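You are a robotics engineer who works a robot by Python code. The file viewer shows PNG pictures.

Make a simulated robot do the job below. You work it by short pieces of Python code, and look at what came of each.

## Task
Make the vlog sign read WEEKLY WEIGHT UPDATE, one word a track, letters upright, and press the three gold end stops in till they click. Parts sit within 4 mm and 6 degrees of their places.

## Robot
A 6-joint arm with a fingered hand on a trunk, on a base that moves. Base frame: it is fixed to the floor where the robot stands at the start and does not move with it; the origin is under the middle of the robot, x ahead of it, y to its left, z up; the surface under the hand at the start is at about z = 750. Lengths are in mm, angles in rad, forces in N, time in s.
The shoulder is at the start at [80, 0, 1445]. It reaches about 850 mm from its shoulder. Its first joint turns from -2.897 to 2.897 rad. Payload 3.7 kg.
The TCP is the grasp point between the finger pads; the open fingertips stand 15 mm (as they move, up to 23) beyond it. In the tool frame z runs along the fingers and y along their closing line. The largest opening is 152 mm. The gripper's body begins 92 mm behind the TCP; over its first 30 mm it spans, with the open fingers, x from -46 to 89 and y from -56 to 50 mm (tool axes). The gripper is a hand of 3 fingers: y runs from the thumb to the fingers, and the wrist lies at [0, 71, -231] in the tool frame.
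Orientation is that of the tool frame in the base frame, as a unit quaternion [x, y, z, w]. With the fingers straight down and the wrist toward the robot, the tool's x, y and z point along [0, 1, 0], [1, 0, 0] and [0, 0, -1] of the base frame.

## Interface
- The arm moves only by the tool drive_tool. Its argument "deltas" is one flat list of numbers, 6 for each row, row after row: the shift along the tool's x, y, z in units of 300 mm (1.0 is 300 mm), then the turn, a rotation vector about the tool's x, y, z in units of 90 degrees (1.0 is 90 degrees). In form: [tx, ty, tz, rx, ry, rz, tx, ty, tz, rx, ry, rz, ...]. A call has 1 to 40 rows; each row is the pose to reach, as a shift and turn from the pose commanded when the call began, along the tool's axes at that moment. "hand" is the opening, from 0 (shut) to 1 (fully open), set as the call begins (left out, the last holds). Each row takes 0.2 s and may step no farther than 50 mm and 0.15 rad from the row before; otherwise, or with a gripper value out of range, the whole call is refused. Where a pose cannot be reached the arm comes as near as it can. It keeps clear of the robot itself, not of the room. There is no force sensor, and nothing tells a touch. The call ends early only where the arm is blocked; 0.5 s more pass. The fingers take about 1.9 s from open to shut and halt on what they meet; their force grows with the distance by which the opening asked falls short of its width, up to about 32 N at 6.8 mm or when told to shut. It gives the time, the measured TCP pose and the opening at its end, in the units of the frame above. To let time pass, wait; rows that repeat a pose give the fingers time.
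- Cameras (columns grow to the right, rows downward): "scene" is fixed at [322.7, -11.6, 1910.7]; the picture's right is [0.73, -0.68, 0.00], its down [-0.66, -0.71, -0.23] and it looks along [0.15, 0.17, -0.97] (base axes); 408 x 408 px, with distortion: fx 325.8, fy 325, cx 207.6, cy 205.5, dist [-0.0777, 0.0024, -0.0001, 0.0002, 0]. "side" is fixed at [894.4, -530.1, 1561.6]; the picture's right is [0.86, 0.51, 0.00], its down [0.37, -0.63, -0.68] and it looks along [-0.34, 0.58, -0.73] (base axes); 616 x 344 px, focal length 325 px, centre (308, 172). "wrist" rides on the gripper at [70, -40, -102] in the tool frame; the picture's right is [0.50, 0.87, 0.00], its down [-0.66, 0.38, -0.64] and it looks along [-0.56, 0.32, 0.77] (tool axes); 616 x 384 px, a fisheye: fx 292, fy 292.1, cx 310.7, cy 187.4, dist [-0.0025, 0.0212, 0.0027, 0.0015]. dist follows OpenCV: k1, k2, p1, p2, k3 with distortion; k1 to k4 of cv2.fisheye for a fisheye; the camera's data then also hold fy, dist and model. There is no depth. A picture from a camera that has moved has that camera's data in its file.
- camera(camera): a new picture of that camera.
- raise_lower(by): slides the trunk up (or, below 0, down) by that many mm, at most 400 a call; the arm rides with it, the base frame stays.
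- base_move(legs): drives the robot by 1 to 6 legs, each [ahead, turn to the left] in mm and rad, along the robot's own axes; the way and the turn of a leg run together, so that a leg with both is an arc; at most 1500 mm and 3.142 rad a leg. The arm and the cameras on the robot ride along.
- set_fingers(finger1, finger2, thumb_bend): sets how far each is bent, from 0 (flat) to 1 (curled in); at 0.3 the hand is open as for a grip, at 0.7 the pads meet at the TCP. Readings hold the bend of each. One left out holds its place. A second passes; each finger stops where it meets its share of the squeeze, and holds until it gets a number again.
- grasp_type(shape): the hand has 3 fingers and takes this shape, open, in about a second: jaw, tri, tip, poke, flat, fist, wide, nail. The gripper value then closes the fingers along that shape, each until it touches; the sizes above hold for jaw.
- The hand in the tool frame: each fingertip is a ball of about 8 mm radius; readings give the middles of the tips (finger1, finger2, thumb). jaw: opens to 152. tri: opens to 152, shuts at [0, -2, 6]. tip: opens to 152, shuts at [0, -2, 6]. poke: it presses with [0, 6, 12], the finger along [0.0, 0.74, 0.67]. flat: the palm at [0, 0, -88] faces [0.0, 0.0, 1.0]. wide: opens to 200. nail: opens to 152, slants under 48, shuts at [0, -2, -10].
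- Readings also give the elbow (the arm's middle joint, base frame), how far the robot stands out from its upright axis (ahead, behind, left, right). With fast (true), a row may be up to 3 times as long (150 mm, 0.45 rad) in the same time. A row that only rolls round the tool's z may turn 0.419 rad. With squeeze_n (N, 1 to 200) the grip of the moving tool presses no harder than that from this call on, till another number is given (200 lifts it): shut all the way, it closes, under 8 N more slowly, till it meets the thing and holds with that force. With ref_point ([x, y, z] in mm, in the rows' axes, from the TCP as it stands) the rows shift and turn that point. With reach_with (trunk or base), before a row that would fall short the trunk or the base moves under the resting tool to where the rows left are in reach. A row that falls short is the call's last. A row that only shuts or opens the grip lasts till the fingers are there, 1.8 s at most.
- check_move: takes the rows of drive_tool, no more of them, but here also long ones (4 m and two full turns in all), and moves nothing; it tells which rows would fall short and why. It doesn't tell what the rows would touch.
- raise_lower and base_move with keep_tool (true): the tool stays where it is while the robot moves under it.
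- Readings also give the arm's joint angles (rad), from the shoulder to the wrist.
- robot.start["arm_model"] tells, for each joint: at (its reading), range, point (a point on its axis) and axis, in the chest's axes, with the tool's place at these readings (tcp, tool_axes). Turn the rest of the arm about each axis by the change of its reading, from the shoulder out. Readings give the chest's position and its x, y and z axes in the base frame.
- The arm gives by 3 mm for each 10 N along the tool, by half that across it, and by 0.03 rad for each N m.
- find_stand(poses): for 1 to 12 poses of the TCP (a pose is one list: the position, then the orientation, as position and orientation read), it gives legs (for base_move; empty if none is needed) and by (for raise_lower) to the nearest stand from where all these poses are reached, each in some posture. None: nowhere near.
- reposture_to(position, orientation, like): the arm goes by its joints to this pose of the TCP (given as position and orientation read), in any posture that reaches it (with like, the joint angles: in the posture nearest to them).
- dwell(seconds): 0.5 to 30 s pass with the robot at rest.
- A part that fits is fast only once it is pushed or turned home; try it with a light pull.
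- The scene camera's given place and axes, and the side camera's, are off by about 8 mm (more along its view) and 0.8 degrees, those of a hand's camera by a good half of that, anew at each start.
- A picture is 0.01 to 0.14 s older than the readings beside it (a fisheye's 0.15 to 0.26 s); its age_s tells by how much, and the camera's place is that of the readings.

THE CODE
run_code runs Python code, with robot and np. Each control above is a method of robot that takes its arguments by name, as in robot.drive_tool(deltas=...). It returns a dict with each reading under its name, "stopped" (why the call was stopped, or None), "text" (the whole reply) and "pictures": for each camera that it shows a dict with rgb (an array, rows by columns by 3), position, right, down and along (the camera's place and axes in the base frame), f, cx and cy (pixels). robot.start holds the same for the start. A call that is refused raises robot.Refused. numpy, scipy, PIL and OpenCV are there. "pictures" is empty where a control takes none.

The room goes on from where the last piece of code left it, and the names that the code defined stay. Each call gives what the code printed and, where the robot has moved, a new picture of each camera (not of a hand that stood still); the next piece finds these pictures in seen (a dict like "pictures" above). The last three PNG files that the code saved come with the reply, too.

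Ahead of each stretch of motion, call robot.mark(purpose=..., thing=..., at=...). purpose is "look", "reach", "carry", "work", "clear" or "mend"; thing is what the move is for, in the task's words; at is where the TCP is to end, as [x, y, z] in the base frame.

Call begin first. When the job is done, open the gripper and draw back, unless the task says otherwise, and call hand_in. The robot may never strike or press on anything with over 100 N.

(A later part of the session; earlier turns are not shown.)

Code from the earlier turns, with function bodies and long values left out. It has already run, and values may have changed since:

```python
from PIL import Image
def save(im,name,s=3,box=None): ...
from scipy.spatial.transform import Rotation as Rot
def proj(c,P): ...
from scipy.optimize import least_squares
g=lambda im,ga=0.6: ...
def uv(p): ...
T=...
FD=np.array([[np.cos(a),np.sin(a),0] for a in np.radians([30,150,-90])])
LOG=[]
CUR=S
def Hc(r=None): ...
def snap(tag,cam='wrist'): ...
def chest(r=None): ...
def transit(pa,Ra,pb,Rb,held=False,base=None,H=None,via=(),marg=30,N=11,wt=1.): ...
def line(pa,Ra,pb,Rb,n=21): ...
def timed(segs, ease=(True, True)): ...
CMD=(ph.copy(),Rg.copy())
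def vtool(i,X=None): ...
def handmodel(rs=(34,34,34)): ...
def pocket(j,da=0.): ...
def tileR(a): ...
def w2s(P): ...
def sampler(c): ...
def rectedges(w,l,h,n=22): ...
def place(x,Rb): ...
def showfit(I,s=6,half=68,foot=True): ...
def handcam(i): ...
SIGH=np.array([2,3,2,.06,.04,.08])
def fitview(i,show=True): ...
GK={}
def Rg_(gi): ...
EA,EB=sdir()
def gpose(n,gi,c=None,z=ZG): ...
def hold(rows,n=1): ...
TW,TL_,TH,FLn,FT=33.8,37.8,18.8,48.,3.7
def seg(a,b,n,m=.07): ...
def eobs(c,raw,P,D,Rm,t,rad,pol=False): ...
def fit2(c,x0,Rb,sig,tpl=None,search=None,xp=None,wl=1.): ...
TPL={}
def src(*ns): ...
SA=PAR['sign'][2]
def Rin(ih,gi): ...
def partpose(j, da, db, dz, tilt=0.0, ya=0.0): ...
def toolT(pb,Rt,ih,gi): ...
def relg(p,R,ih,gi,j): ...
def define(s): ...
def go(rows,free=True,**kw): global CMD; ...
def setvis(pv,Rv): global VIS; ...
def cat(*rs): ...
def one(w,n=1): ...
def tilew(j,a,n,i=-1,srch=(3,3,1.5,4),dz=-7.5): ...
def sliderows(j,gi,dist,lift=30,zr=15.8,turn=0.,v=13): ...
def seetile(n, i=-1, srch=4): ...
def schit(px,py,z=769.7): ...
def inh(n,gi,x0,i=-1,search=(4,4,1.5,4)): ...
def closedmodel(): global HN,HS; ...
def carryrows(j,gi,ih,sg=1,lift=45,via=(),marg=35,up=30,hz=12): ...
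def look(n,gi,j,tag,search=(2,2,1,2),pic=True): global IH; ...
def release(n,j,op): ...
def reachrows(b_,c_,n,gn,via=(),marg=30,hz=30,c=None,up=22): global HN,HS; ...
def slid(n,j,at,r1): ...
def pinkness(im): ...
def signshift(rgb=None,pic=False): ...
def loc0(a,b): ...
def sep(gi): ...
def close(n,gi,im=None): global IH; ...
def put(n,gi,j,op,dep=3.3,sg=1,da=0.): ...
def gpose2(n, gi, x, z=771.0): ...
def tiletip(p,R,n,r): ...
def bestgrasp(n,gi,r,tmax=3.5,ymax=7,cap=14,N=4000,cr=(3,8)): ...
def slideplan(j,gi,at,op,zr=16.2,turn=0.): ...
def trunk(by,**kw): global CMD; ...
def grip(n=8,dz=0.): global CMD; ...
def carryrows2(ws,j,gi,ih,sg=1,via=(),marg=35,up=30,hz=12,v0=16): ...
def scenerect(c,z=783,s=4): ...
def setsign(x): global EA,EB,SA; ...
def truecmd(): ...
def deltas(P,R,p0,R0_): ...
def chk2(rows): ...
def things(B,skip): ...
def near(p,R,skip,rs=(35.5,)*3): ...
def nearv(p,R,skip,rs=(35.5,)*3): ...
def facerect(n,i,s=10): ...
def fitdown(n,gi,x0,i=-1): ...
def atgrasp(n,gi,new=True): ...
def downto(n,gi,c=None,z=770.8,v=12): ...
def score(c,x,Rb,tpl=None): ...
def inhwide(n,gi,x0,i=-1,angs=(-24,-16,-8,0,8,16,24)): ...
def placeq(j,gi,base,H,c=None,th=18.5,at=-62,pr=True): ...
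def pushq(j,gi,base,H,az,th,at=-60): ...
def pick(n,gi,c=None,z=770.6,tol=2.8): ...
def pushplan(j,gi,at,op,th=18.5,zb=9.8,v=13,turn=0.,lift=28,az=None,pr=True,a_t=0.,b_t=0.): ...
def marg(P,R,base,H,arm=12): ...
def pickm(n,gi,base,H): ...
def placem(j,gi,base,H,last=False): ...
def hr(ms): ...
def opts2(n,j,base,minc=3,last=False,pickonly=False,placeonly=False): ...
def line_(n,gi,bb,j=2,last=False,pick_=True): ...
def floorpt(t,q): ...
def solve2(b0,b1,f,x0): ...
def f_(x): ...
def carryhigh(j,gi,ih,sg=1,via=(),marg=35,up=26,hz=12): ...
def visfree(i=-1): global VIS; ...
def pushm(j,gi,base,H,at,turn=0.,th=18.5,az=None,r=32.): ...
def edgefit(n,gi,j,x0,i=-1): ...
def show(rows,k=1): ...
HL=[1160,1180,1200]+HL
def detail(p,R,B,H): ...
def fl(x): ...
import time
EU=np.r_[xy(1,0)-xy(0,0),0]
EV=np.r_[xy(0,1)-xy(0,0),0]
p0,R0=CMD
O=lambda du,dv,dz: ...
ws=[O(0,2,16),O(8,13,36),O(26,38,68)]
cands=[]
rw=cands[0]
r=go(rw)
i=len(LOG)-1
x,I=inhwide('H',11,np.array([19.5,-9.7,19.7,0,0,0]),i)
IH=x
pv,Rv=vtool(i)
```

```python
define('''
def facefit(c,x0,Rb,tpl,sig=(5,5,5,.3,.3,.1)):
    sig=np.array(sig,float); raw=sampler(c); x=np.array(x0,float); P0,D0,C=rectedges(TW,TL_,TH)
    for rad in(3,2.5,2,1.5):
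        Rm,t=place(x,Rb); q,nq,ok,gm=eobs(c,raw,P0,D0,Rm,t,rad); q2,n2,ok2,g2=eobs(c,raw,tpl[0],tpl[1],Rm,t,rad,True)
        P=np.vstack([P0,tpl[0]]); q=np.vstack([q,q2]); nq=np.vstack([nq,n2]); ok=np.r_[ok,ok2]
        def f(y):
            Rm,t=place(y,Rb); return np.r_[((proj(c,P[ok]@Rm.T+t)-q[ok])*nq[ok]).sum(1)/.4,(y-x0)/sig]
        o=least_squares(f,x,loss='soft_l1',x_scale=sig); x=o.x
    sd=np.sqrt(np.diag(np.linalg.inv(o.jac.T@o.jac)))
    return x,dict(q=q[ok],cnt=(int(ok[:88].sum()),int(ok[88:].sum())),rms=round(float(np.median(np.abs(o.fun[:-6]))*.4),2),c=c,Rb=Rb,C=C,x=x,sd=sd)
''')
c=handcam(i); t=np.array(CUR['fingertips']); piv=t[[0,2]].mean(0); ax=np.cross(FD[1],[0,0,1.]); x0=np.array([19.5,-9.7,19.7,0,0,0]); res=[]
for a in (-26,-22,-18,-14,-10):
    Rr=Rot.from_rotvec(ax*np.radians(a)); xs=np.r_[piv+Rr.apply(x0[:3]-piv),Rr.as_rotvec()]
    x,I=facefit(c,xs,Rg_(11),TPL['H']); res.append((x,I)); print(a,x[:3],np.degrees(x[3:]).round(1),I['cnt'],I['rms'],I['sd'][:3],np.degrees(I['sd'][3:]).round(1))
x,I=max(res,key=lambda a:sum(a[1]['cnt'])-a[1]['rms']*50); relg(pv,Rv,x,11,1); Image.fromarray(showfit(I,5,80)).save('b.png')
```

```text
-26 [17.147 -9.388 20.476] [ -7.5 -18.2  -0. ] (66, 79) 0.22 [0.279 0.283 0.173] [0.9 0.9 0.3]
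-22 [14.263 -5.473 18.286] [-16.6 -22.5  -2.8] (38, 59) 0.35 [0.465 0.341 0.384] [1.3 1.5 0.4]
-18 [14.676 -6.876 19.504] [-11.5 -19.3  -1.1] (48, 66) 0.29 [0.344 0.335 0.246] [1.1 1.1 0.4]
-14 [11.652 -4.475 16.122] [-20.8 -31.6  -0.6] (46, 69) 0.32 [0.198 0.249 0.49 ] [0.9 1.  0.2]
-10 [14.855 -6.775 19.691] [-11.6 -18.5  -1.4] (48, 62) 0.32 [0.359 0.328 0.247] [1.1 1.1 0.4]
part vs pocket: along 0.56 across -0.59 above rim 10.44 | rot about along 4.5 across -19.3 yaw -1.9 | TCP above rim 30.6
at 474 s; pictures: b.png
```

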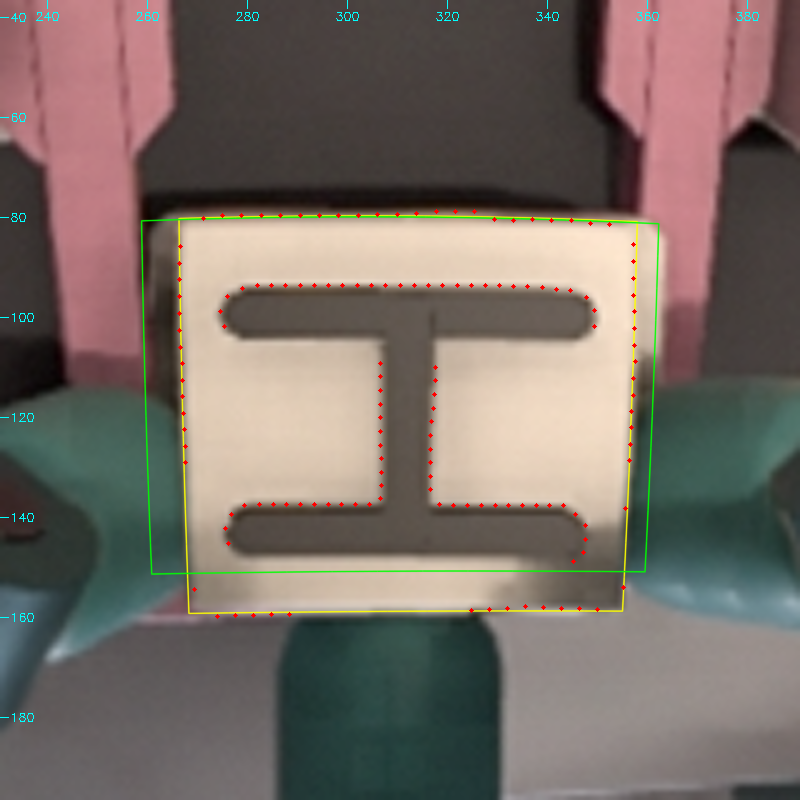

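```python
Rb=Rg_(11); raw=sampler(c); w_,l_=TW/2,TL_/2
Ps,Ds,_=rectedges(TW,TL_,TH)
for sy in(-1,1):
    a_,d_=seg((-w_+3,sy*FLn/2,FT),(-2,sy*FLn/2,FT),10); Ps=np.vstack([Ps,a_]); Ds=np.vstack([Ds,d_])
Bx=np.array([ax,FD[1],[0,0,1.]]).T
y=np.r_[x[:3],Bx.T@x[3:]]; y[4]=0; y0=y.copy()
X=lambda y:np.r_[y[:3],Bx@y[3:]]
for rad in (2,1.5,1.25):
    q,nq,ok,gm=eobs(c,raw,Ps,Ds,*place(X(y),Rb),rad)
    def f(z):
        Rm,t=place(X(z),Rb); return np.r_[((proj(c,Ps[ok]@Rm.T+t)-q[ok])*nq[ok]).sum(1)/.4,(z-y0)/[5,5,5,.06,.02,.05]]
    o=least_squares(f,y,loss='soft_l1'); y=o.x
print(y[:3],np.degrees(y[3:]),ok[:88].reshape(4,-1).sum(1),ok[88:].sum(),np.sqrt(np.diag(np.linalg.inv(o.jac.T@o.jac))))
IH=X(y); I=dict(q=q[ok],c=c,Rb=Rb,C=rectedges(TW,TL_,TH)[2],x=IH); Image.fromarray(showfit(I,5,80)).save('b.png'); relg(pv,Rv,IH,11,1)
for dz,tl in ((4,7),(0,7),(-3,0)):
    p,R=toolT(*partpose(1,0,0,dz,tl),IH,11); print(dz,tl,marg(p,R,chest(),Hc())[0],((p+np.array(CUR['fingertips'])@R.T-pocket(1))@tileR(SA)).round(1).tolist(), 'opened',((p+(FD*32.5+[0,0,6])@R.T-pocket(1))@tileR(SA)).round(1).tolist())
```

```text
[17.752 -9.227 20.202] [-18.686  -1.59   -0.919] [16 13 17 21] 19 [0.249 0.189 0.184 0.017 0.006 0.004]
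part vs pocket: along 0.12 across -0.18 above rim 10.77 | rot about along 5.5 across -18.6 yaw -0.9 | TCP above rim 30.6
4 7 0.657135387165916 [[10.2, 22.8, 19.8], [25.3, -3.5, 14.7], [9.7, -27.0, 11.2]] opened [[8.6, 25.0, 20.1], [54.2, -1.5, 0.4], [7.5, -30.7, 11.9]]
0 7 0.657135387165916 [[10.2, 22.8, 15.8], [25.3, -3.5, 10.7], [9.7, -27.0, 7.2]] opened [[8.6, 25.0, 16.1], [54.2, -1.5, -3.6], [7.5, -30.7, 7.9]]
-3 0 0.5921787712265849 [[10.2, 24.5, 9.9], [25.3, -2.2, 8.0], [9.7, -25.9, 7.5]] opened [[8.6, 26.8, 9.9], [54.2, -1.9, -6.4], [7.5, -29.5, 8.5]]
at 474 s; pictures: b.png
```

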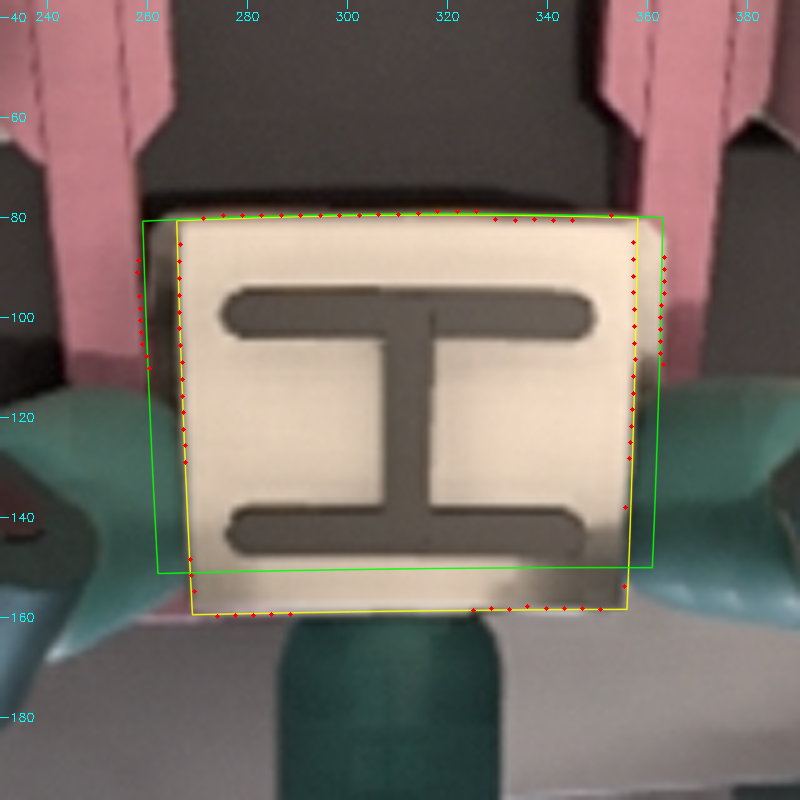

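```python
define('''
def pitchrows(j,ih,gi,pit,sg=1,dep=6.3,da=0.,over=1.8):
    # the leading bottom edge is the reference; pit<0: it is the lowest
    S=tileR(PAR['sign'][2])
    def W(db,dz,t):
        Rt=Rot.from_rotvec(EA*np.radians(t*sg)).as_matrix()@Rot.from_rotvec(EB*np.radians(pit)).as_matrix()@S
        lead=pocket(j)+EA*(da-17)+EB*db*sg+[0,0,dz]; return toolT(lead+Rt@[17,0,0],Rt,ih,gi)
    K=[W(1.6,3.5,7),W(1.6,1.5,7),W(1.6,-.3,7),W(-.2,-.4,7),W(-over,-.6,6.5),W(-over+.3,-2.2,3.5),W(-over+.7,-4.2,1.2),W(-.7,-dep,0)]
    V=[vis(*k) for k in K]; return cat(seq([CMD,V[0]],[6]),*[one(v) for v in V[1:-1]],one(V[-1],2)),K
''')
setvis(pv,Rv); rows,K=pitchrows(1,IH,11,-12); S=tileR(SA)
for p,R in K[::2]+K[-1:]:
    Rt=R@Rin(IH,11); pb=p+R@IH[:3]; cn=(np.array([[-17,24,0],[-17,-24,0],[17,24,0],[17,-24,0]])@Rt.T+pb-pocket(1))@S
    print('corners',cn.round(1).tolist(),'tips',((p+np.array(CUR['fingertips'])@R.T-pocket(1))@S).round(1).tolist())
p,R=K[-1]; print('opening path',[((p+R@(FD[1]*r_+[0,0,z_])-pocket(1))@S).round(1).tolist() for r_,z_ in((0,2),(6,6),(12,6),(20,6),(32.5,6))])
chk2(rows)
```

```text
corners [[-17.0, 25.4, 6.4], [-17.0, -22.2, 0.6], [16.3, 24.6, 13.4], [16.3, -23.1, 7.6]] tips [[7.0, 23.7, 24.7], [22.1, -3.0, 22.7], [7.0, -26.1, 16.0]]
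corners [[-17.0, 25.4, 2.6], [-17.0, -22.2, -3.2], [16.3, 24.6, 9.6], [16.3, -23.1, 3.8]] tips [[7.0, 23.7, 20.9], [22.1, -3.0, 18.9], [7.0, -26.1, 12.2]]
corners [[-17.0, 22.0, 2.1], [-17.0, -25.6, -3.3], [16.3, 21.2, 9.1], [16.3, -26.4, 3.7]] tips [[7.0, 20.5, 20.4], [22.1, -6.2, 18.6], [7.0, -29.3, 12.2]]
corners [[-17.0, 22.9, -3.7], [-17.0, -25.1, -4.7], [16.3, 22.7, 3.4], [16.3, -25.2, 2.4]] tips [[7.0, 23.0, 14.6], [22.1, -3.7, 15.3], [7.0, -27.4, 11.1]]
corners [[-17.0, 23.3, -6.3], [-17.0, -24.7, -6.3], [16.3, 23.3, 0.8], [16.3, -24.7, 0.8]] tips [[7.0, 23.8, 12.0], [22.1, -2.9, 13.3], [7.0, -26.6, 9.5]]
opening path [[21.6, -2.4, 12.9], [27.1, -2.3, 8.3], [33.0, -2.4, 7.6], [41.0, -2.5, 6.6], [53.4, -2.6, 5.2]]
11 rows: every row is in reach
at 474 s; pictures: scene, wrist, side
```

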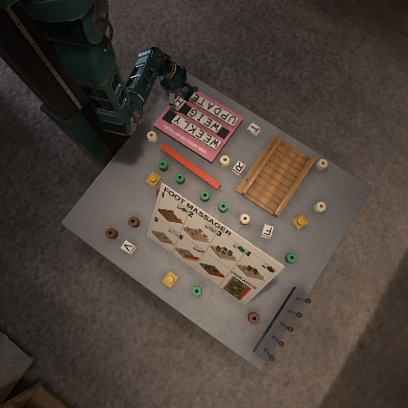

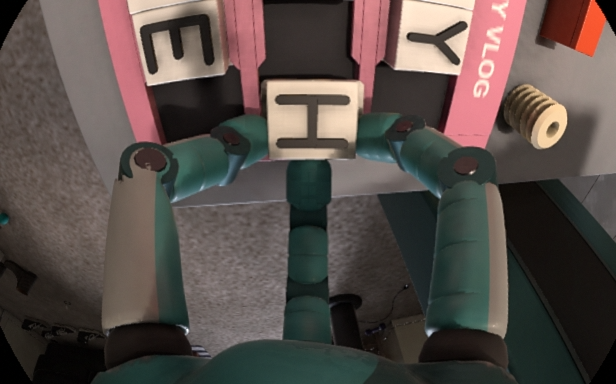

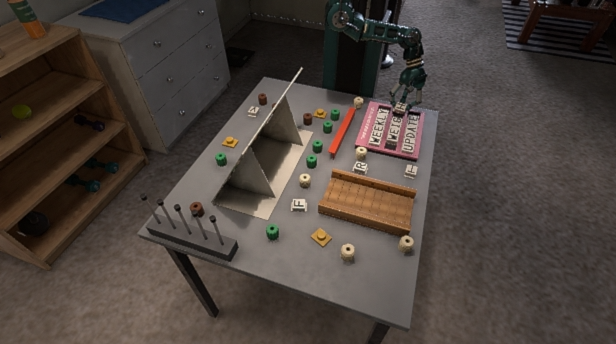

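```python
rows,K=pitchrows(1,IH,11,-14.5,dep=6.2,da=1.)
r=go(rows,free=False); print(r['fingertips'])
snap('Hin'); i=len(LOG)-1; pv,Rv=fitview(i); c=handcam(i)
define('''
def topfit(c,x0,gi,sg=(3,3,3,.06,.03,.05)):
    Rb=Rg_(gi); raw=sampler(c); m=GK[gi][0]; Bx=np.array([np.cross(FD[m],[0,0,1.]),FD[m],[0,0,1.]]).T; Ps,Ds,C=rectedges(TW,TL_,TH); y0=np.r_[x0[:3],Bx.T@x0[3:]]; y=y0.copy(); X=lambda y:np.r_[y[:3],Bx@y[3:]]
    for rad in (3,2,1.5,1.25):
        q,nq,ok,gm=eobs(c,raw,Ps,Ds,*place(X(y),Rb),rad)
        def f(z):
            Rm,t=place(X(z),Rb); return np.r_[((proj(c,Ps[ok]@Rm.T+t)-q[ok])*nq[ok]).sum(1)/.4,(z-y0)/np.array(sg)]
        y=least_squares(f,y,loss='soft_l1').x
    print('topfit',y[:3],np.degrees(y[3:]).round(1),ok.reshape(4,-1).sum(1)); return X(y),dict(q=q[ok],c=c,Rb=Rb,C=C,x=X(y))
''')
x,I=topfit(c,IH,11); relg(pv,Rv,x,11,1); Image.fromarray(showfit(I,5,80)).save('b.png')
```

```text
t 476.2 stop None p [683.7 563.7 789.1] yaw 161.13 tilt 4.78 grip 32.4 H 1466.8 q [-2.056 -0.188  0.     1.475 -0.738 -1.054 -1.862]
  off the aim [-0.6  0.4  0.1] now off command [-0.6  0.4  0.1] [ 0.01  0.05 -0.04]
[[26.6, 15.4, 4.4], [-0.7, -0.2, 1.6], [-0.3, -28.2, 6.4]]
view 146 144 pts rms 0.20 corr [ 0.707  0.504 -0.924 -0.001 -0.     0.002] sd [0.087 0.121 0.098]
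topfit [16.688 -7.618 20.639] [-22.9   1.8  -1. ] [14 15 15 22]
part vs pocket: along 2.08 across 0.81 above rim -2.49 | rot about along 3.5 across -18.5 yaw -0.1 | TCP above rim 16.6
at 476 s; pictures: scene, wrist, side, b.png
```

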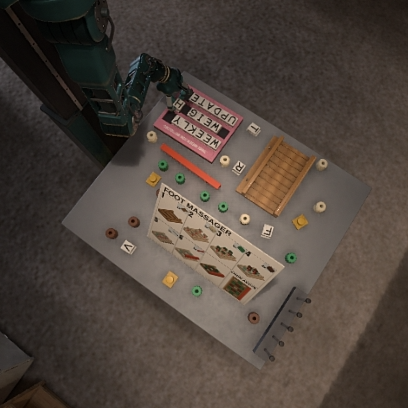

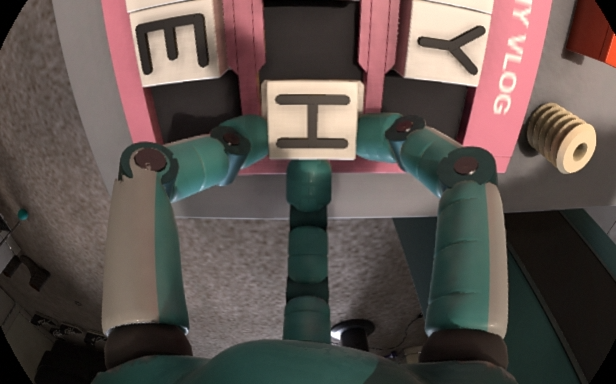

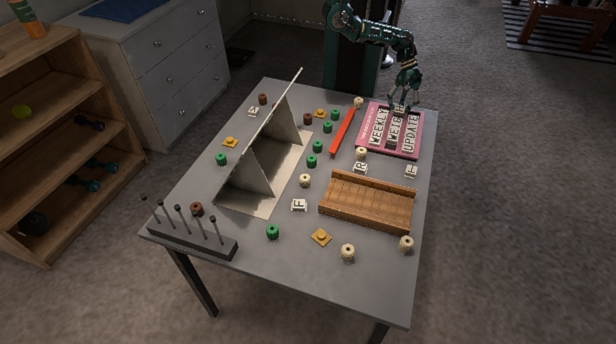

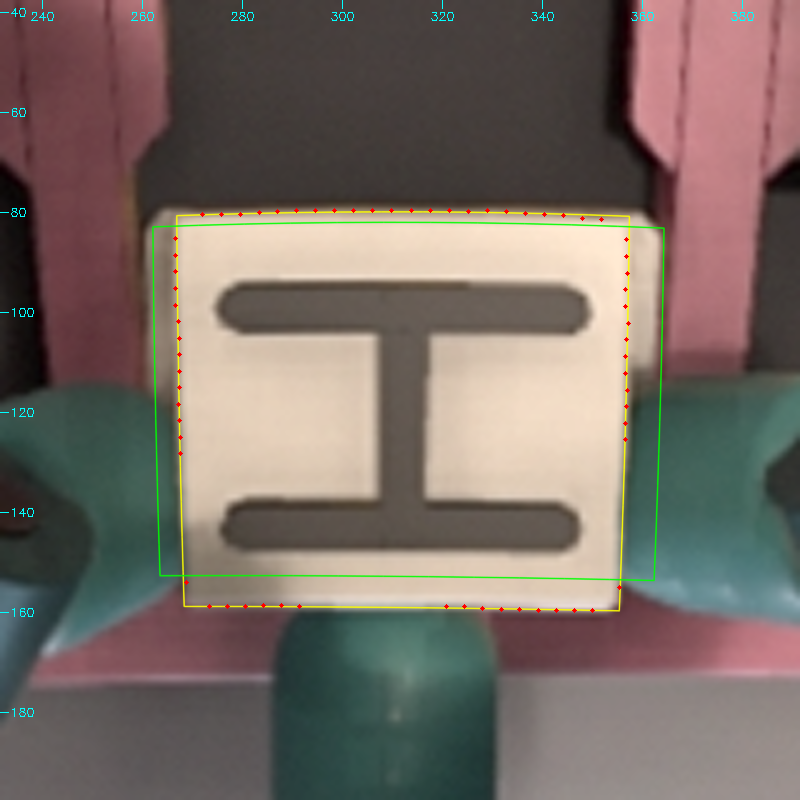

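```python
robot.mark(purpose='work',thing='letter H',at=[float(x) for x in CMD[0]-EA*70])
x=release('H',1,49)
```

```text
t 477.7 stop None p [683.7 563.7 789.2] yaw 160.97 tilt 4.78 grip 51.3 H 1466.9 q [-2.056 -0.188  0.     1.475 -0.738 -1.054 -1.862]
  off the aim [-0.6  0.4  0.2] now off command [-0.6  0.4  0.2] [ 0.01  0.04 -0.2 ]
[[30.0, 17.4, 6.0], [-28.5, 15.2, 6.4], [-0.9, -32.6, 6.3]]
view 147 163 pts rms 0.27 corr [ 0.205  0.387 -0.802 -0.     0.     0.003] sd [0.086 0.117 0.105]
H in track: along 0.5 across 0.2 z -7.8 rot [-0.1 -0.5 -1.2] (111, 100) (0.3, 0.21)
at 478 s; pictures: scene, wrist, side, b.png
```

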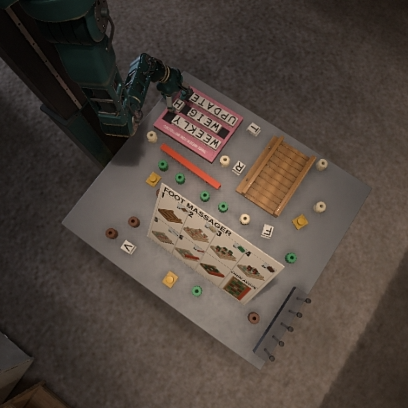

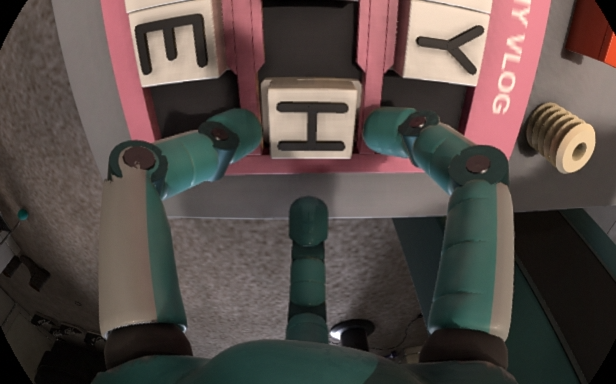

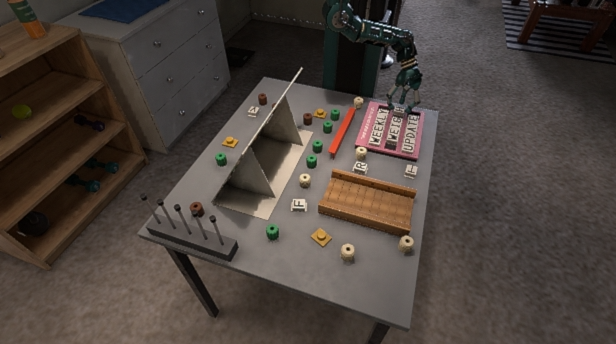

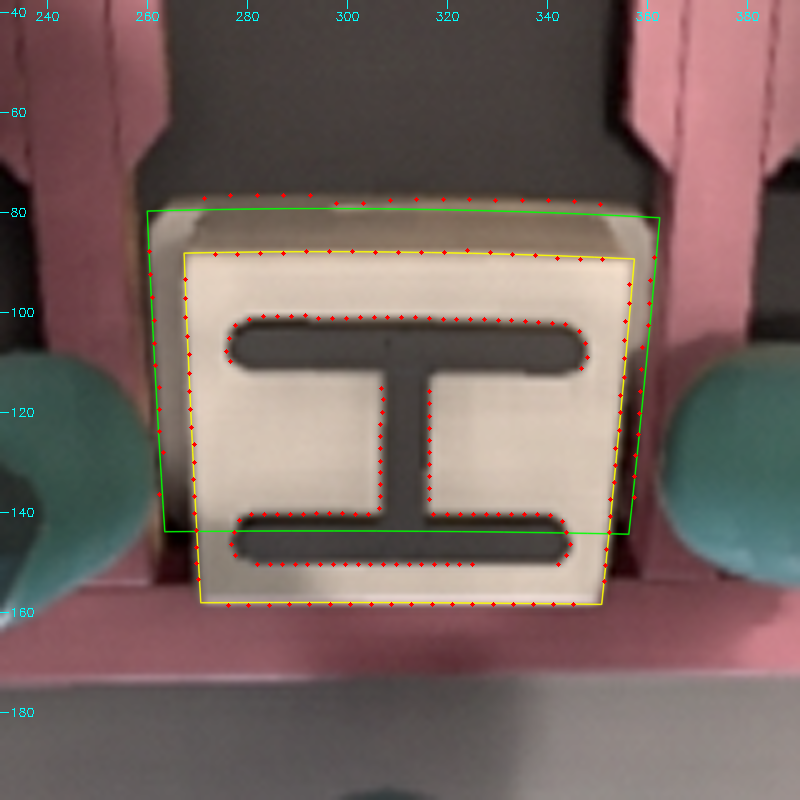

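```python
r1,b_,c_=pushplan(1,11,-68,50,turn=0,v=10,zb=10.2); assert chk2(r1)
ok=slid('H',1,-68,r1); print(ok); x=signshift()
```

```text
now [[5, 28, 13], [54, -1, 8], [5, -29, 11]]
    [[2, 28, 20], [50, -1, 11], [1, -29, 19]]
    [[-7, 28, 23], [41, 0, 11], [-7, -29, 23]]
    [[-20, 29, 26], [27, 0, 10], [-20, -29, 26]]
    [[-26, 29, 26], [21, 0, 10], [-26, -29, 26]]
    [[-90, 29, 26], [-43, 0, 10], [-90, -29, 26]]
13 rows: every row is in reach
t 480.4 stop None p [702.9 471.  799.2] yaw 163.24 tilt 18.34 grip 51.1 H 1466.8 q [-1.874 -0.241  0.     1.47  -0.976 -0.967 -1.957]
  off the aim [0.5 0.7 0.6] now off command [0.5 0.7 0.6] [0.21 0.01 0.13]
[[29.0, 17.1, 5.3], [-28.5, 15.2, 6.4], [-0.9, -32.6, 6.3]]
view 148 280 pts rms 0.21 corr [-0.127  3.163 -1.051  0.001 -0.002 -0.001] sd [0.076 0.174 0.078]
H in track: along -67.0 across -1.0 z -7.8 rot [-2.8  2.  -1.3] (68, 106) (0.24, 0.31)
True
sign shift since start: along -4.6 across 2.4 turn 0.76 deg
at 480 s; pictures: scene, wrist, side, c.png
```

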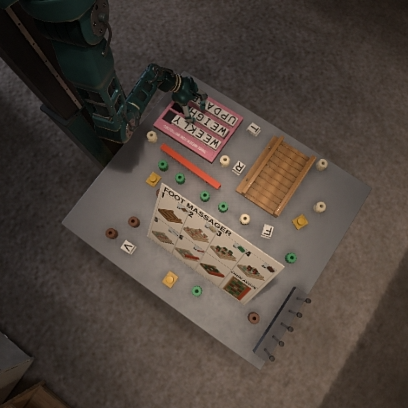

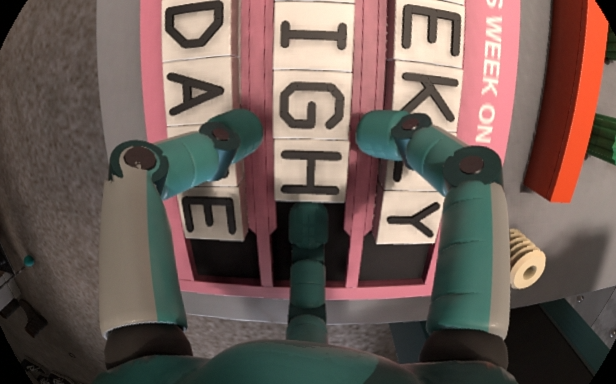

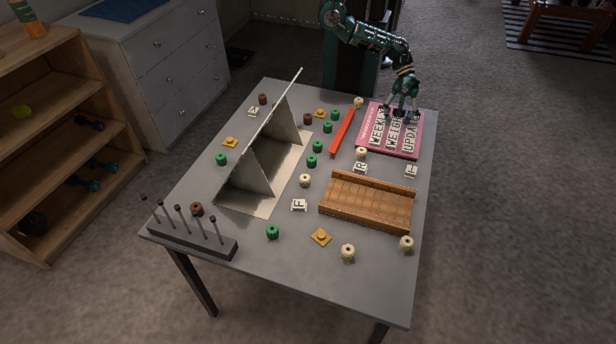

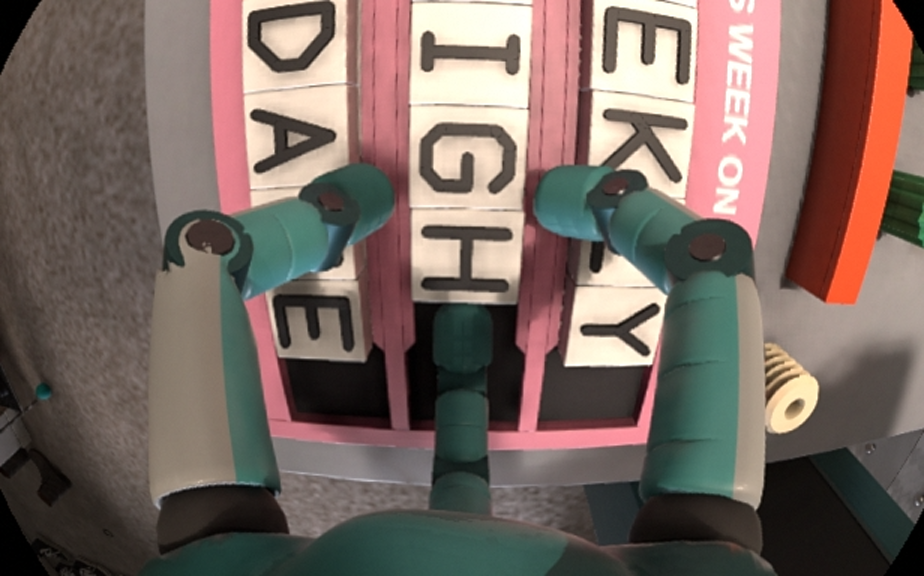

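```python
BL=chest(); H_=Hc(); HS,HN=handmodel((35,35,35))
print(T['T1'],uv(T['T1'][:2]),w2s(np.r_[T['T1'][:2],0]))
for gi in range(12):
    p,R=gpose('T1',gi,z=771); ms=[(H,pickm('T1',gi,BL,H)) for H in HL]; ok=[(H,m) for H,m in ms if m[0]>0]; pm=placem(1,gi,BL,H_,True)
    if ok: print(gi,GK[gi],'pick H',ok[0][0],ok[-1][0],'m %.2f q6 %.2f'%ok[-1][1],'place %.2f q6 %.2f %s'%pm,near(p,R,'T1',(35.5 if GK[gi][1]%2==0 else 33.3,)*3))
```

```text
[828.6 270.  277. ] [711.942 496.019] [-328.216 -204.469]
0 (2, 3) pick H 1360 1380 m 0.12 q6 0.78 place 0.06 q6 -2.95 -1 back sign:3(f2_-5)
4 (0, 3) pick H 1340 1400 m 0.01 q6 -0.83 place 0.25 q6 0.87 -1 back sign:3(f0_-5)
5 (1, 2) pick H 1240 1420 m 0.17 q6 -1.20 place -0.10 q6 0.43 -1  sign:11(f0_-5)
6 (2, 1) pick H 1160 1460 m 0.11 q6 -1.49 place -0.12 q6 0.08 -1  wood:14(f2_-44)
7 (0, 0) pick H 1180 1474 m 0.32 q6 -2.12 place 0.03 q6 -0.30 -1 flat sign:13(f1_-5)
8 (1, 3) pick H 1440 1474 m 0.04 q6 2.90 place 0.13 q6 -0.75 -1 back sign:3(f1_-5)
9 (2, 2) pick H 1180 1474 m 0.10 q6 1.73 place 0.31 q6 -1.16 +1 back sign:11(f1_-5)
10 (0, 1) pick H 1180 1440 m 0.23 q6 1.43 place 0.42 q6 -1.46 +1 back wood:14(f0_-44)
11 (1, 0) pick H 1280 1420 m 0.13 q6 1.06 place 0.73 q6 -1.91 +1 back/flat sign:13(f2_-5)
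at 480 s; pictures: none, as the robot has not moved
```

```python
xg=bestgrasp('T1',4,33.3,cr=(2.5,8))
pg,Rg=gpose2('T1',4,xg)
for H in range(1320,1420,15): print(H,detail(pg,Rg,BL,H),detail(pg+[0,0,30],Rg,BL,H))
for c0 in (3,4,5,6): p,R=gpose('T1',4,c0,z=771); print(c0,near(p,R,'T1',(33.3,)*3),tiletip(p,R,'T1',33.3))
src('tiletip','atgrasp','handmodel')
```

```text
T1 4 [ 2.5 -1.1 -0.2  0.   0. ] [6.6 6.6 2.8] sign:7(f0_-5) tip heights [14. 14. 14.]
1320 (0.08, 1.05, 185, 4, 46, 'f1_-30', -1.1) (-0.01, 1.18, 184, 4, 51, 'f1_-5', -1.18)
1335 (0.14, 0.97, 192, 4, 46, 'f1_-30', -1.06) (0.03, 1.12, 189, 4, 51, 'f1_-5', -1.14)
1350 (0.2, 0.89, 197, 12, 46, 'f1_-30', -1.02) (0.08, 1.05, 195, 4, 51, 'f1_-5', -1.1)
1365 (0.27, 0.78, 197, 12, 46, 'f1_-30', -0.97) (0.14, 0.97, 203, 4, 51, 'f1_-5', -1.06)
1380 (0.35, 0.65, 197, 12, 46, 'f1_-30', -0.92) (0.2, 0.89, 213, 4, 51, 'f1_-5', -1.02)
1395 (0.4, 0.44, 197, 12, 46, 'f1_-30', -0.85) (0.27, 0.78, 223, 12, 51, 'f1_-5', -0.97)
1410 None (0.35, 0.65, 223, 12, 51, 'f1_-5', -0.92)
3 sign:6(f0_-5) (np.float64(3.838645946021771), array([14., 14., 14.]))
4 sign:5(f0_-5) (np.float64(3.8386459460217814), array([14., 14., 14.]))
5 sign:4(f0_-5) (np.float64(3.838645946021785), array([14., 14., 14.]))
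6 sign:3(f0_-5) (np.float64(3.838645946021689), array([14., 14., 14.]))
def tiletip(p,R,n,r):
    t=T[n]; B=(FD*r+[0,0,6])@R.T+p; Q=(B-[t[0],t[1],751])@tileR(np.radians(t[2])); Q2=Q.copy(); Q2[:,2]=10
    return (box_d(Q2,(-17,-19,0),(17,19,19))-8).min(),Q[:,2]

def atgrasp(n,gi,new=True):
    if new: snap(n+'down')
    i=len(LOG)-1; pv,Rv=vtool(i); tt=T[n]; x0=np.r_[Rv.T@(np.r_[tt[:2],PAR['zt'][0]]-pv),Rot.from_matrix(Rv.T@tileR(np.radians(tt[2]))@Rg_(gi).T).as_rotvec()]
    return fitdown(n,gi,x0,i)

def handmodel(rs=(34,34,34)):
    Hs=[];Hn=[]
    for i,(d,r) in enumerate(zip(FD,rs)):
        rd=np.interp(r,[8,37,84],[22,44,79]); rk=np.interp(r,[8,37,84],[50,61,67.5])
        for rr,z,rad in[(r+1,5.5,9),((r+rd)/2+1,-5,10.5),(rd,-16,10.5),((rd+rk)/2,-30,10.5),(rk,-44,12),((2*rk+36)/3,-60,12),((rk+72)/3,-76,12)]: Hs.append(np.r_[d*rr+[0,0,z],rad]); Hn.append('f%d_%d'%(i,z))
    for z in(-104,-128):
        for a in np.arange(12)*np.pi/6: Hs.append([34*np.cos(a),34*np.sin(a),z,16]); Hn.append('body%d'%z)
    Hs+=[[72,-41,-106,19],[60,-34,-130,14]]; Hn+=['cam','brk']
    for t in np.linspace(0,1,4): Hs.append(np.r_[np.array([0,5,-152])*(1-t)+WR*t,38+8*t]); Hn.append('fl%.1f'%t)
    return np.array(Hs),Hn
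at 480 s; pictures: none, as the robot has not moved
```

```python
pg,Rg=gpose('T1',4,2.5,z=771); dH=Hc()-1372; ap=(pg+[0,0,30+dH],Rg)
P,RR=transit(*c_,*ap,marg=40,N=9)
rows=hold(timed([(*line(*b_,*c_),20),(P,RR,45)])); pathclr(rows,False); show(rows,2); assert chk2(rows)
robot.mark(purpose='reach',thing='letter T',at=[float(x) for x in pg])
r=go(rows); r=trunk(-dH)
snap('T1hov'); x,I=seetile('T1',srch=5); Image.fromarray(np.hstack([showfit(I,4,65),facerect('T1',len(LOG)-1)])).save('b.png')
```

```text
transit: clearance [19. 38. 50. 57. 63. 68. 73. 79. 85. 92. 99.] min 19 max tilt 19 z [827. 853. 862. 871. 882. 896.] q6 -2.04>-1.05 lim 0.16
   ok lim 0.16 floor 4 (row 0, f1_5)
[[626, 718, 812, 96, -49, 19, 90, -200], [631, 712, 834, 94, -50, 17, 90, -204], [642, 689, 849, 84, -35, 12, 83, -200], [654, 664, 857, 80, -10, 9, 73, -192], [666, 638, 862, 83, 20, 6, 62, -182], [677, 610, 867, 92, 53, 4, 51, -170], [687, 582, 873, 108, 86, 3, 41, -156], [697, 554, 879, 129, 118, 2, 31, -141], [705, 525, 887, 156, 147, 1, 22, -123], [711, 502, 894, 179, 169, 0, 17, -108], [712, 499, 896, 184, 172, 0, 16, -105]]
21 rows: every row is in reach
t 484.8 stop None p [827.7 272.6 896.2] yaw 36.77 tilt 0.26 grip 51.1 H 1466.8 q [-1.025  0.522  0.     0.944 -0.595 -1.843 -1.047]
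  off the aim [-0.6  0.1  0.4] now off command [-0.5  0.1  0.3] [-0.    0.26 -0.23]
t 486.4 stop None p [828.9 273.5 802.2] yaw 37.02 tilt 0.16 grip 51.1 H 1373.4 q [-1.026  0.524  0.     0.939 -0.595 -1.84  -1.045]
  off the aim [0.7 1.  1.1]
T1 at [830.253 270.857 750.527] up 277.9 moved [1.653 0.857] [21 20 21 22] rms 0.39
   all edges [829.908 271.056 750.956] up 278.3 (98, 0) (0.17, 0)
T1 at [830.166 270.928 750.665] up 278.0 moved [ 0.258 -0.128] [21 20 18 22] rms 0.35
   letter box -12.1 11.0 -14.8 16.3 centroid -0.59 5.21
at 486 s; pictures: scene, wrist, side, b.png
```

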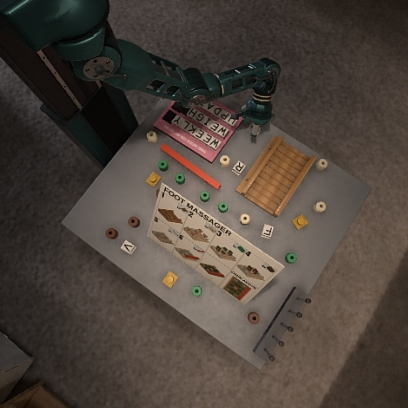

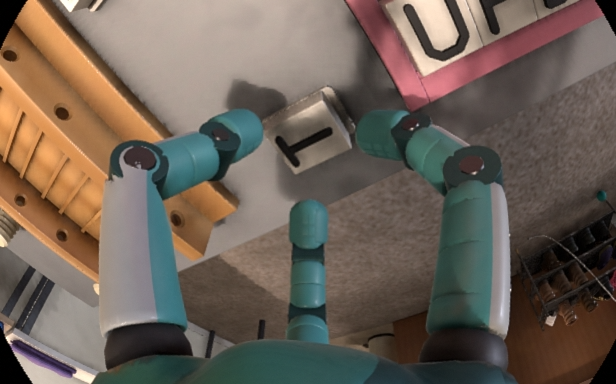

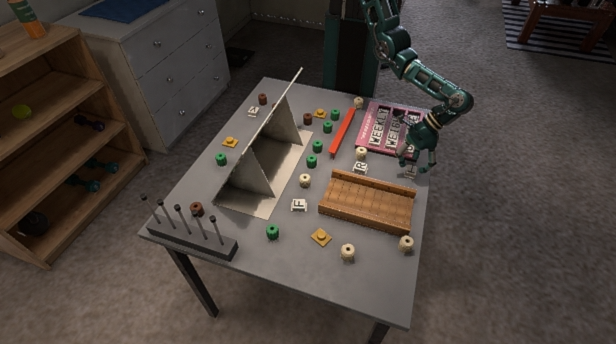

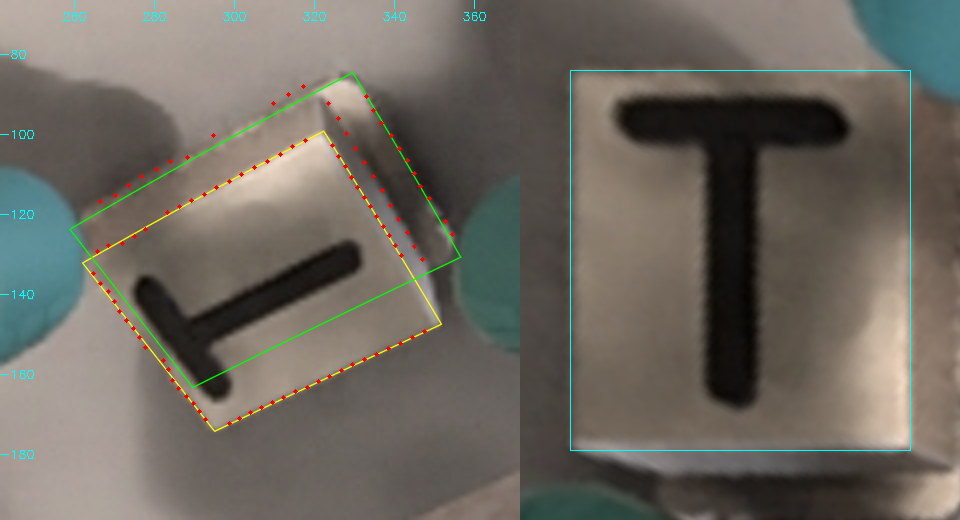

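```python
print(near(*gpose('T1',4,2.,z=770.6),'T1',(33.8,)*3))
ok=pick('T1',4,c=2.); print(ok)
```

```text
sign:6(f0_-5)
t 487.5 stop None p [829.  273.3 770.5] yaw 38.30 tilt 0.26 grip 51.1 H 1373.4 q [-1.033  0.569  0.     0.731 -0.583 -1.698 -0.969]
  off the aim [-0.2  0.1 -0. ] now off command [-0.1  0.1  0.1] [-0.17  0.26 -0.03]
in hand frame [-3.186 -1.583 21.445] [0.5 0.4 1.1] expected [-2.599 -0.5   19.226] (96, 0) (0.25, 0) 86
t 488.6 stop None p [829.  273.4 770.6] yaw 38.30 tilt 0.11 grip 37.2 H 1373.4 q [-1.033  0.569  0.     0.733 -0.583 -1.698 -0.969]
  off the aim [-0.1  0.2  0.2] now off command [-0.1  0.2  0.2] [-0.12  0.1  -0.03]
tips [[18.4, 10.7, 7.4], [-25.6, 13.6, 6.8], [-0.3, -28.8, 4.9]] [0.63, 0.59, 0.59]
  waiting [[10.1, 5.8, 6.6], [-25.6, 13.6, 6.8], [-0.3, -28.8, 4.9]] sep 49.4
  waiting [[6.2, 2.5, 5.4], [-23.8, 14.0, 7.1], [0.4, -26.6, 6.4]] sep 47.3
held: [-17.003 -10.192  20.035] [-0.1  0.6  0.8] (54, 86) (0.18, 0.19)
True
at 490 s; pictures: scene, wrist, side, b.png
```

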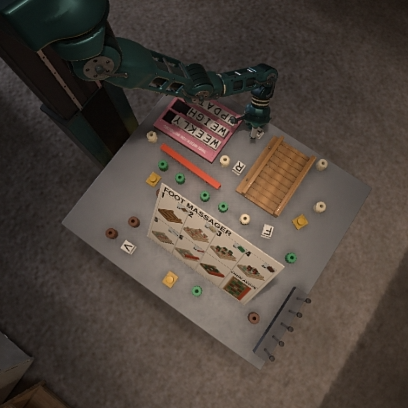

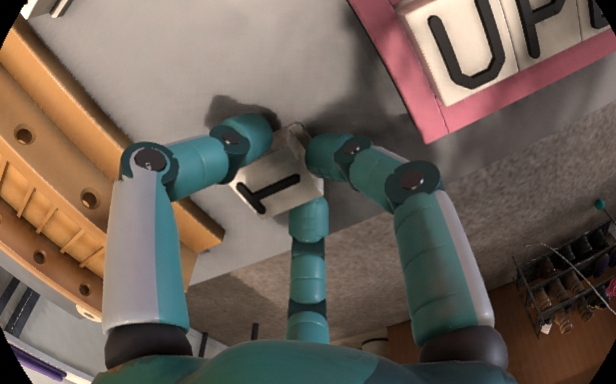

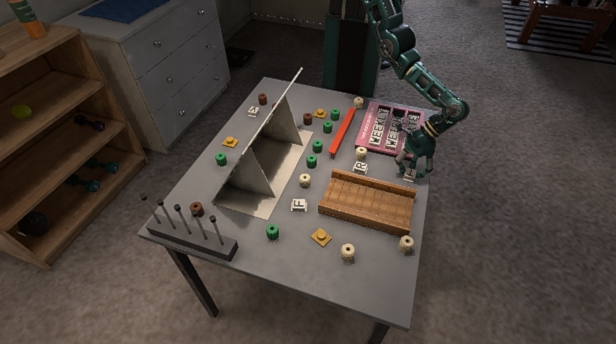

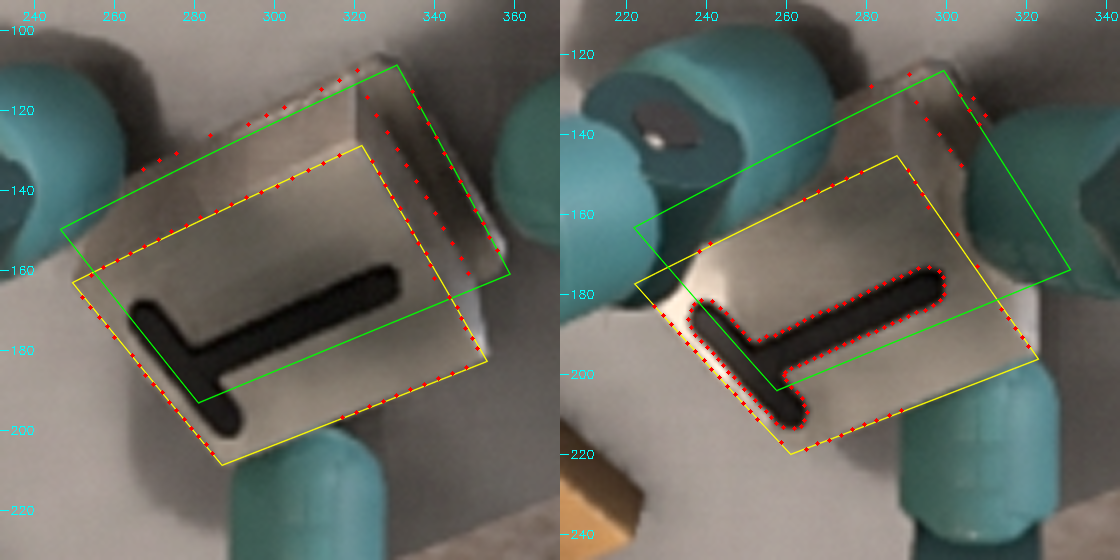

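```python
robot.mark(purpose='carry',thing='letter T',at=[float(x) for x in pocket(1)+[0,0,15]])
r=trunk(92); print(r['fingertips'])
snap('T1up'); IH,I=inh('T1',4,IH)
rows=carryN(1,4,IH,-1,marg=40,N=9); pathclr(rows); show(rows,2); assert chk2(rows) and I['cnt'][1]>70
r=go(rows); print(r['fingertips'])
d=look('T1',4,1,'hov')
```

```text
t 491.5 stop None p [829.4 272.8 862.9] yaw 38.30 tilt 0.11 grip 28.4 H 1465.1 q [-1.031  0.567  0.     0.737 -0.583 -1.698 -0.97 ]
  off the aim [ 0.3 -0.4  0.5]
[[1.3, 1.3, 2.6], [-22.8, 13.8, 6.2], [0.4, -27.7, 5.5]]
held: [-17.026 -13.995  18.292] [0.2 9.2 5.5] (27, 74) (0.19, 0.3)
transit: clearance [60. 55. 51. 47. 43. 40. 40. 40. 43. 41. 23.] min 23 max tilt 10 z [863. 855. 849. 846. 849. 828.] q6 -0.97>0.98 lim 0.05
   ok lim 0.05 floor -3 (row 14, held)
[[715, 507, 862, 187, 183, 1, 29, -93], [724, 548, 857, 172, 181, 2, 17, -68], [735, 597, 851, 152, 173, 5, 8, -35], [743, 646, 846, 131, 156, 8, 5, 0], [734, 699, 846, 108, 123, 10, 5, 39], [689, 760, 849, 88, 74, 8, 5, 81], [648, 790, 827, 82, 53, 5, 13, 98], [648, 790, 802, 82, 61, 5, 22, 93]]
16 rows: every row is in reach
t 495.2 stop None p [712.4 547.6 802.5] yaw 316.92 tilt 4.93 grip 29.0 H 1465.1 q [-1.532  0.079  0.     1.278  0.464 -1.791  0.93 ]
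  off the aim [1.6 0.4 0.4] now off command [1.2 0.3 0.1] [ 0.21 -0.04 -0.09]
[[0.7, 0.3, 2.7], [-22.8, 13.8, 6.2], [-0.3, -27.3, 4.8]]
view 153 264 pts rms 0.32 corr [ 0.459 -3.155 -0.592  0.002 -0.001  0.   ] sd [0.076 0.056 0.13 ]
held: [-15.305 -13.591  17.19 ] [-1.3 12.2  5.1] (26, 72) (0.15, 0.37)
part vs pocket: along -2.36 across -4.84 above rim 13.23 | rot about along -10.5 across -0.5 yaw 0.4 | TCP above rim 30.4
at 495 s; pictures: scene, wrist, side, b.png
```

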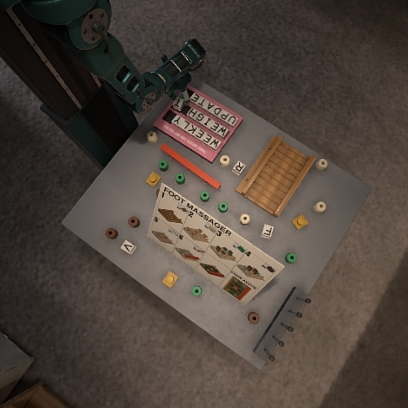

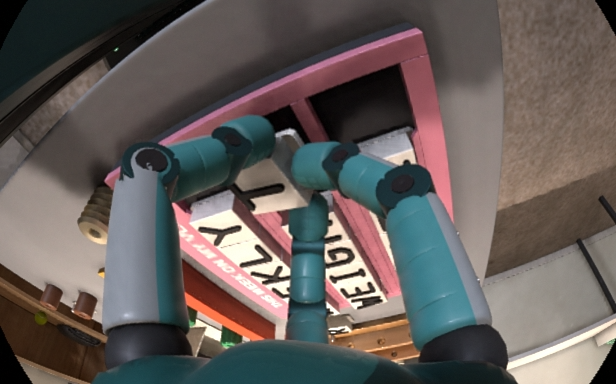

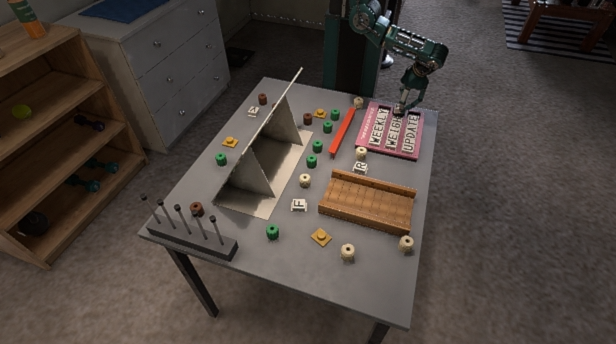

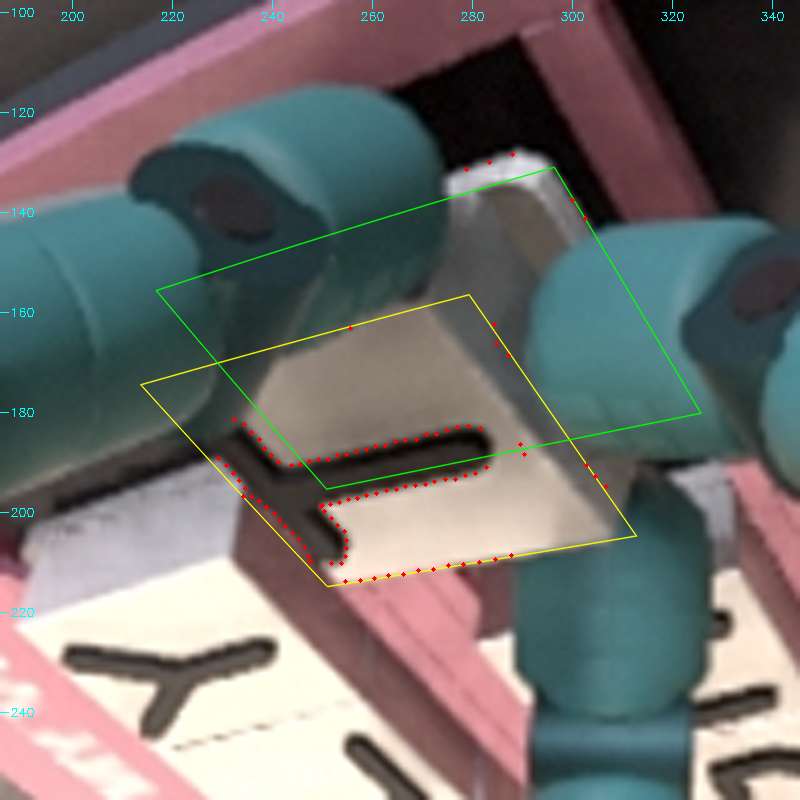

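```python
i=len(LOG)-1; c=handcam(i); pv,Rv=vtool(i)
t=np.array(CUR['fingertips']); piv=t[[1,2]].mean(0); ax=np.cross(FD[0],[0,0,1.]); x0=np.array([-19,-11.2,20.,0,0,0]); res=[]
for a in (-32,-28,-24,-20,-16,-12):
  for dd in (-2,0,2):
    Rr=Rot.from_rotvec(ax*np.radians(a)); xs=np.r_[piv+Rr.apply(x0[:3]-FD[0]*dd-piv),Rr.as_rotvec()]
    x,I=fit2(c,xs,Rg_(4),SIGH*2,TPL['T1'],search=(3,3,1.5,2)); s=score(c,x,Rg_(4),TPL['T1']); res.append((s,x,I)); print(a,dd,int(s),x[:3],np.degrees(x[3:]).round(1),I['cnt'],I['rms'])
s,x,I=max(res,key=lambda a:a[0]); relg(pv,Rv,x,4,1); Image.fromarray(showfit(I,6,65)).save('b.png'); save(g(c['rgb'],.8),'a.png',8,box=(215,115,335,225))
```

```text
-32 -2 239 [-12.811  -3.759  20.882] [-19.5  24.6  -7.8] (21, 46) (0.33, 0.24)
-32 0 194 [-10.73   -4.41   18.964] [-17.4  28.4  -5.9] (25, 40) (0.25, 0.4)
-32 2 320 [-16.653  -4.667  24.064] [-18.5  24.7  -9.8] (38, 50) (0.41, 0.28)
-28 -2 255 [-14.267  -4.837  21.662] [-16.8  22.4  -6.6] (20, 47) (0.38, 0.31)
-28 0 258 [-15.008  -5.021  22.076] [-16.4  21.4  -5.6] (20, 47) (0.39, 0.27)
-28 2 256 [-14.382  -4.784  21.729] [-16.9  22.2  -6.4] (21, 46) (0.43, 0.26)
-24 -2 311 [-11.688  -8.782  17.427] [-11.2  21.2  -5.2] (31, 48) (0.25, 0.27)
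-24 0 368 [-15.126 -10.781  18.786] [-9.8 19.7 -3.9] (35, 56) (0.19, 0.24)
-24 2 327 [-16.227 -11.033  18.935] [-13.7  23.   -6.7] (30, 63) (0.37, 0.32)
-20 -2 400 [-19.33   -9.751  22.846] [-9.3 16.5 -0.7] (41, 59) (0.23, 0.31)
-20 0 401 [-19.31   -9.748  22.82 ] [-9.4 16.5 -0.7] (42, 59) (0.26, 0.3)
-20 2 476 [-18.061 -11.912  20.375] [-6.6 15.5  0.8] (55, 59) (0.22, 0.26)
-16 -2 302 [-13.713 -11.092  17.571] [-6.5 16.8 -0.6] (28, 56) (0.3, 0.29)
-16 0 473 [-16.373 -13.504  17.942] [-4.6 15.5  1.3] (47, 66) (0.19, 0.27)
-16 2 473 [-16.413 -13.495  17.984] [-4.6 15.4  1.3] (47, 66) (0.19, 0.27)
-12 -2 367 [-14.796 -13.643  16.684] [-1.8 12.8  4.8] (28, 73) (0.19, 0.36)
-12 0 368 [-14.872 -13.628  16.761] [-1.7 12.8  4.8] (27, 72) (0.15, 0.37)
-12 2 371 [-14.816 -13.409  16.849] [-2.3 13.1  4.5] (30, 70) (0.23, 0.35)
part vs pocket: along -5.58 across -3.53 above rim 10.32 | rot about along -15.9 across 2.1 yaw 4.9 | TCP above rim 30.4
at 495 s; pictures: b.png, a.png
```

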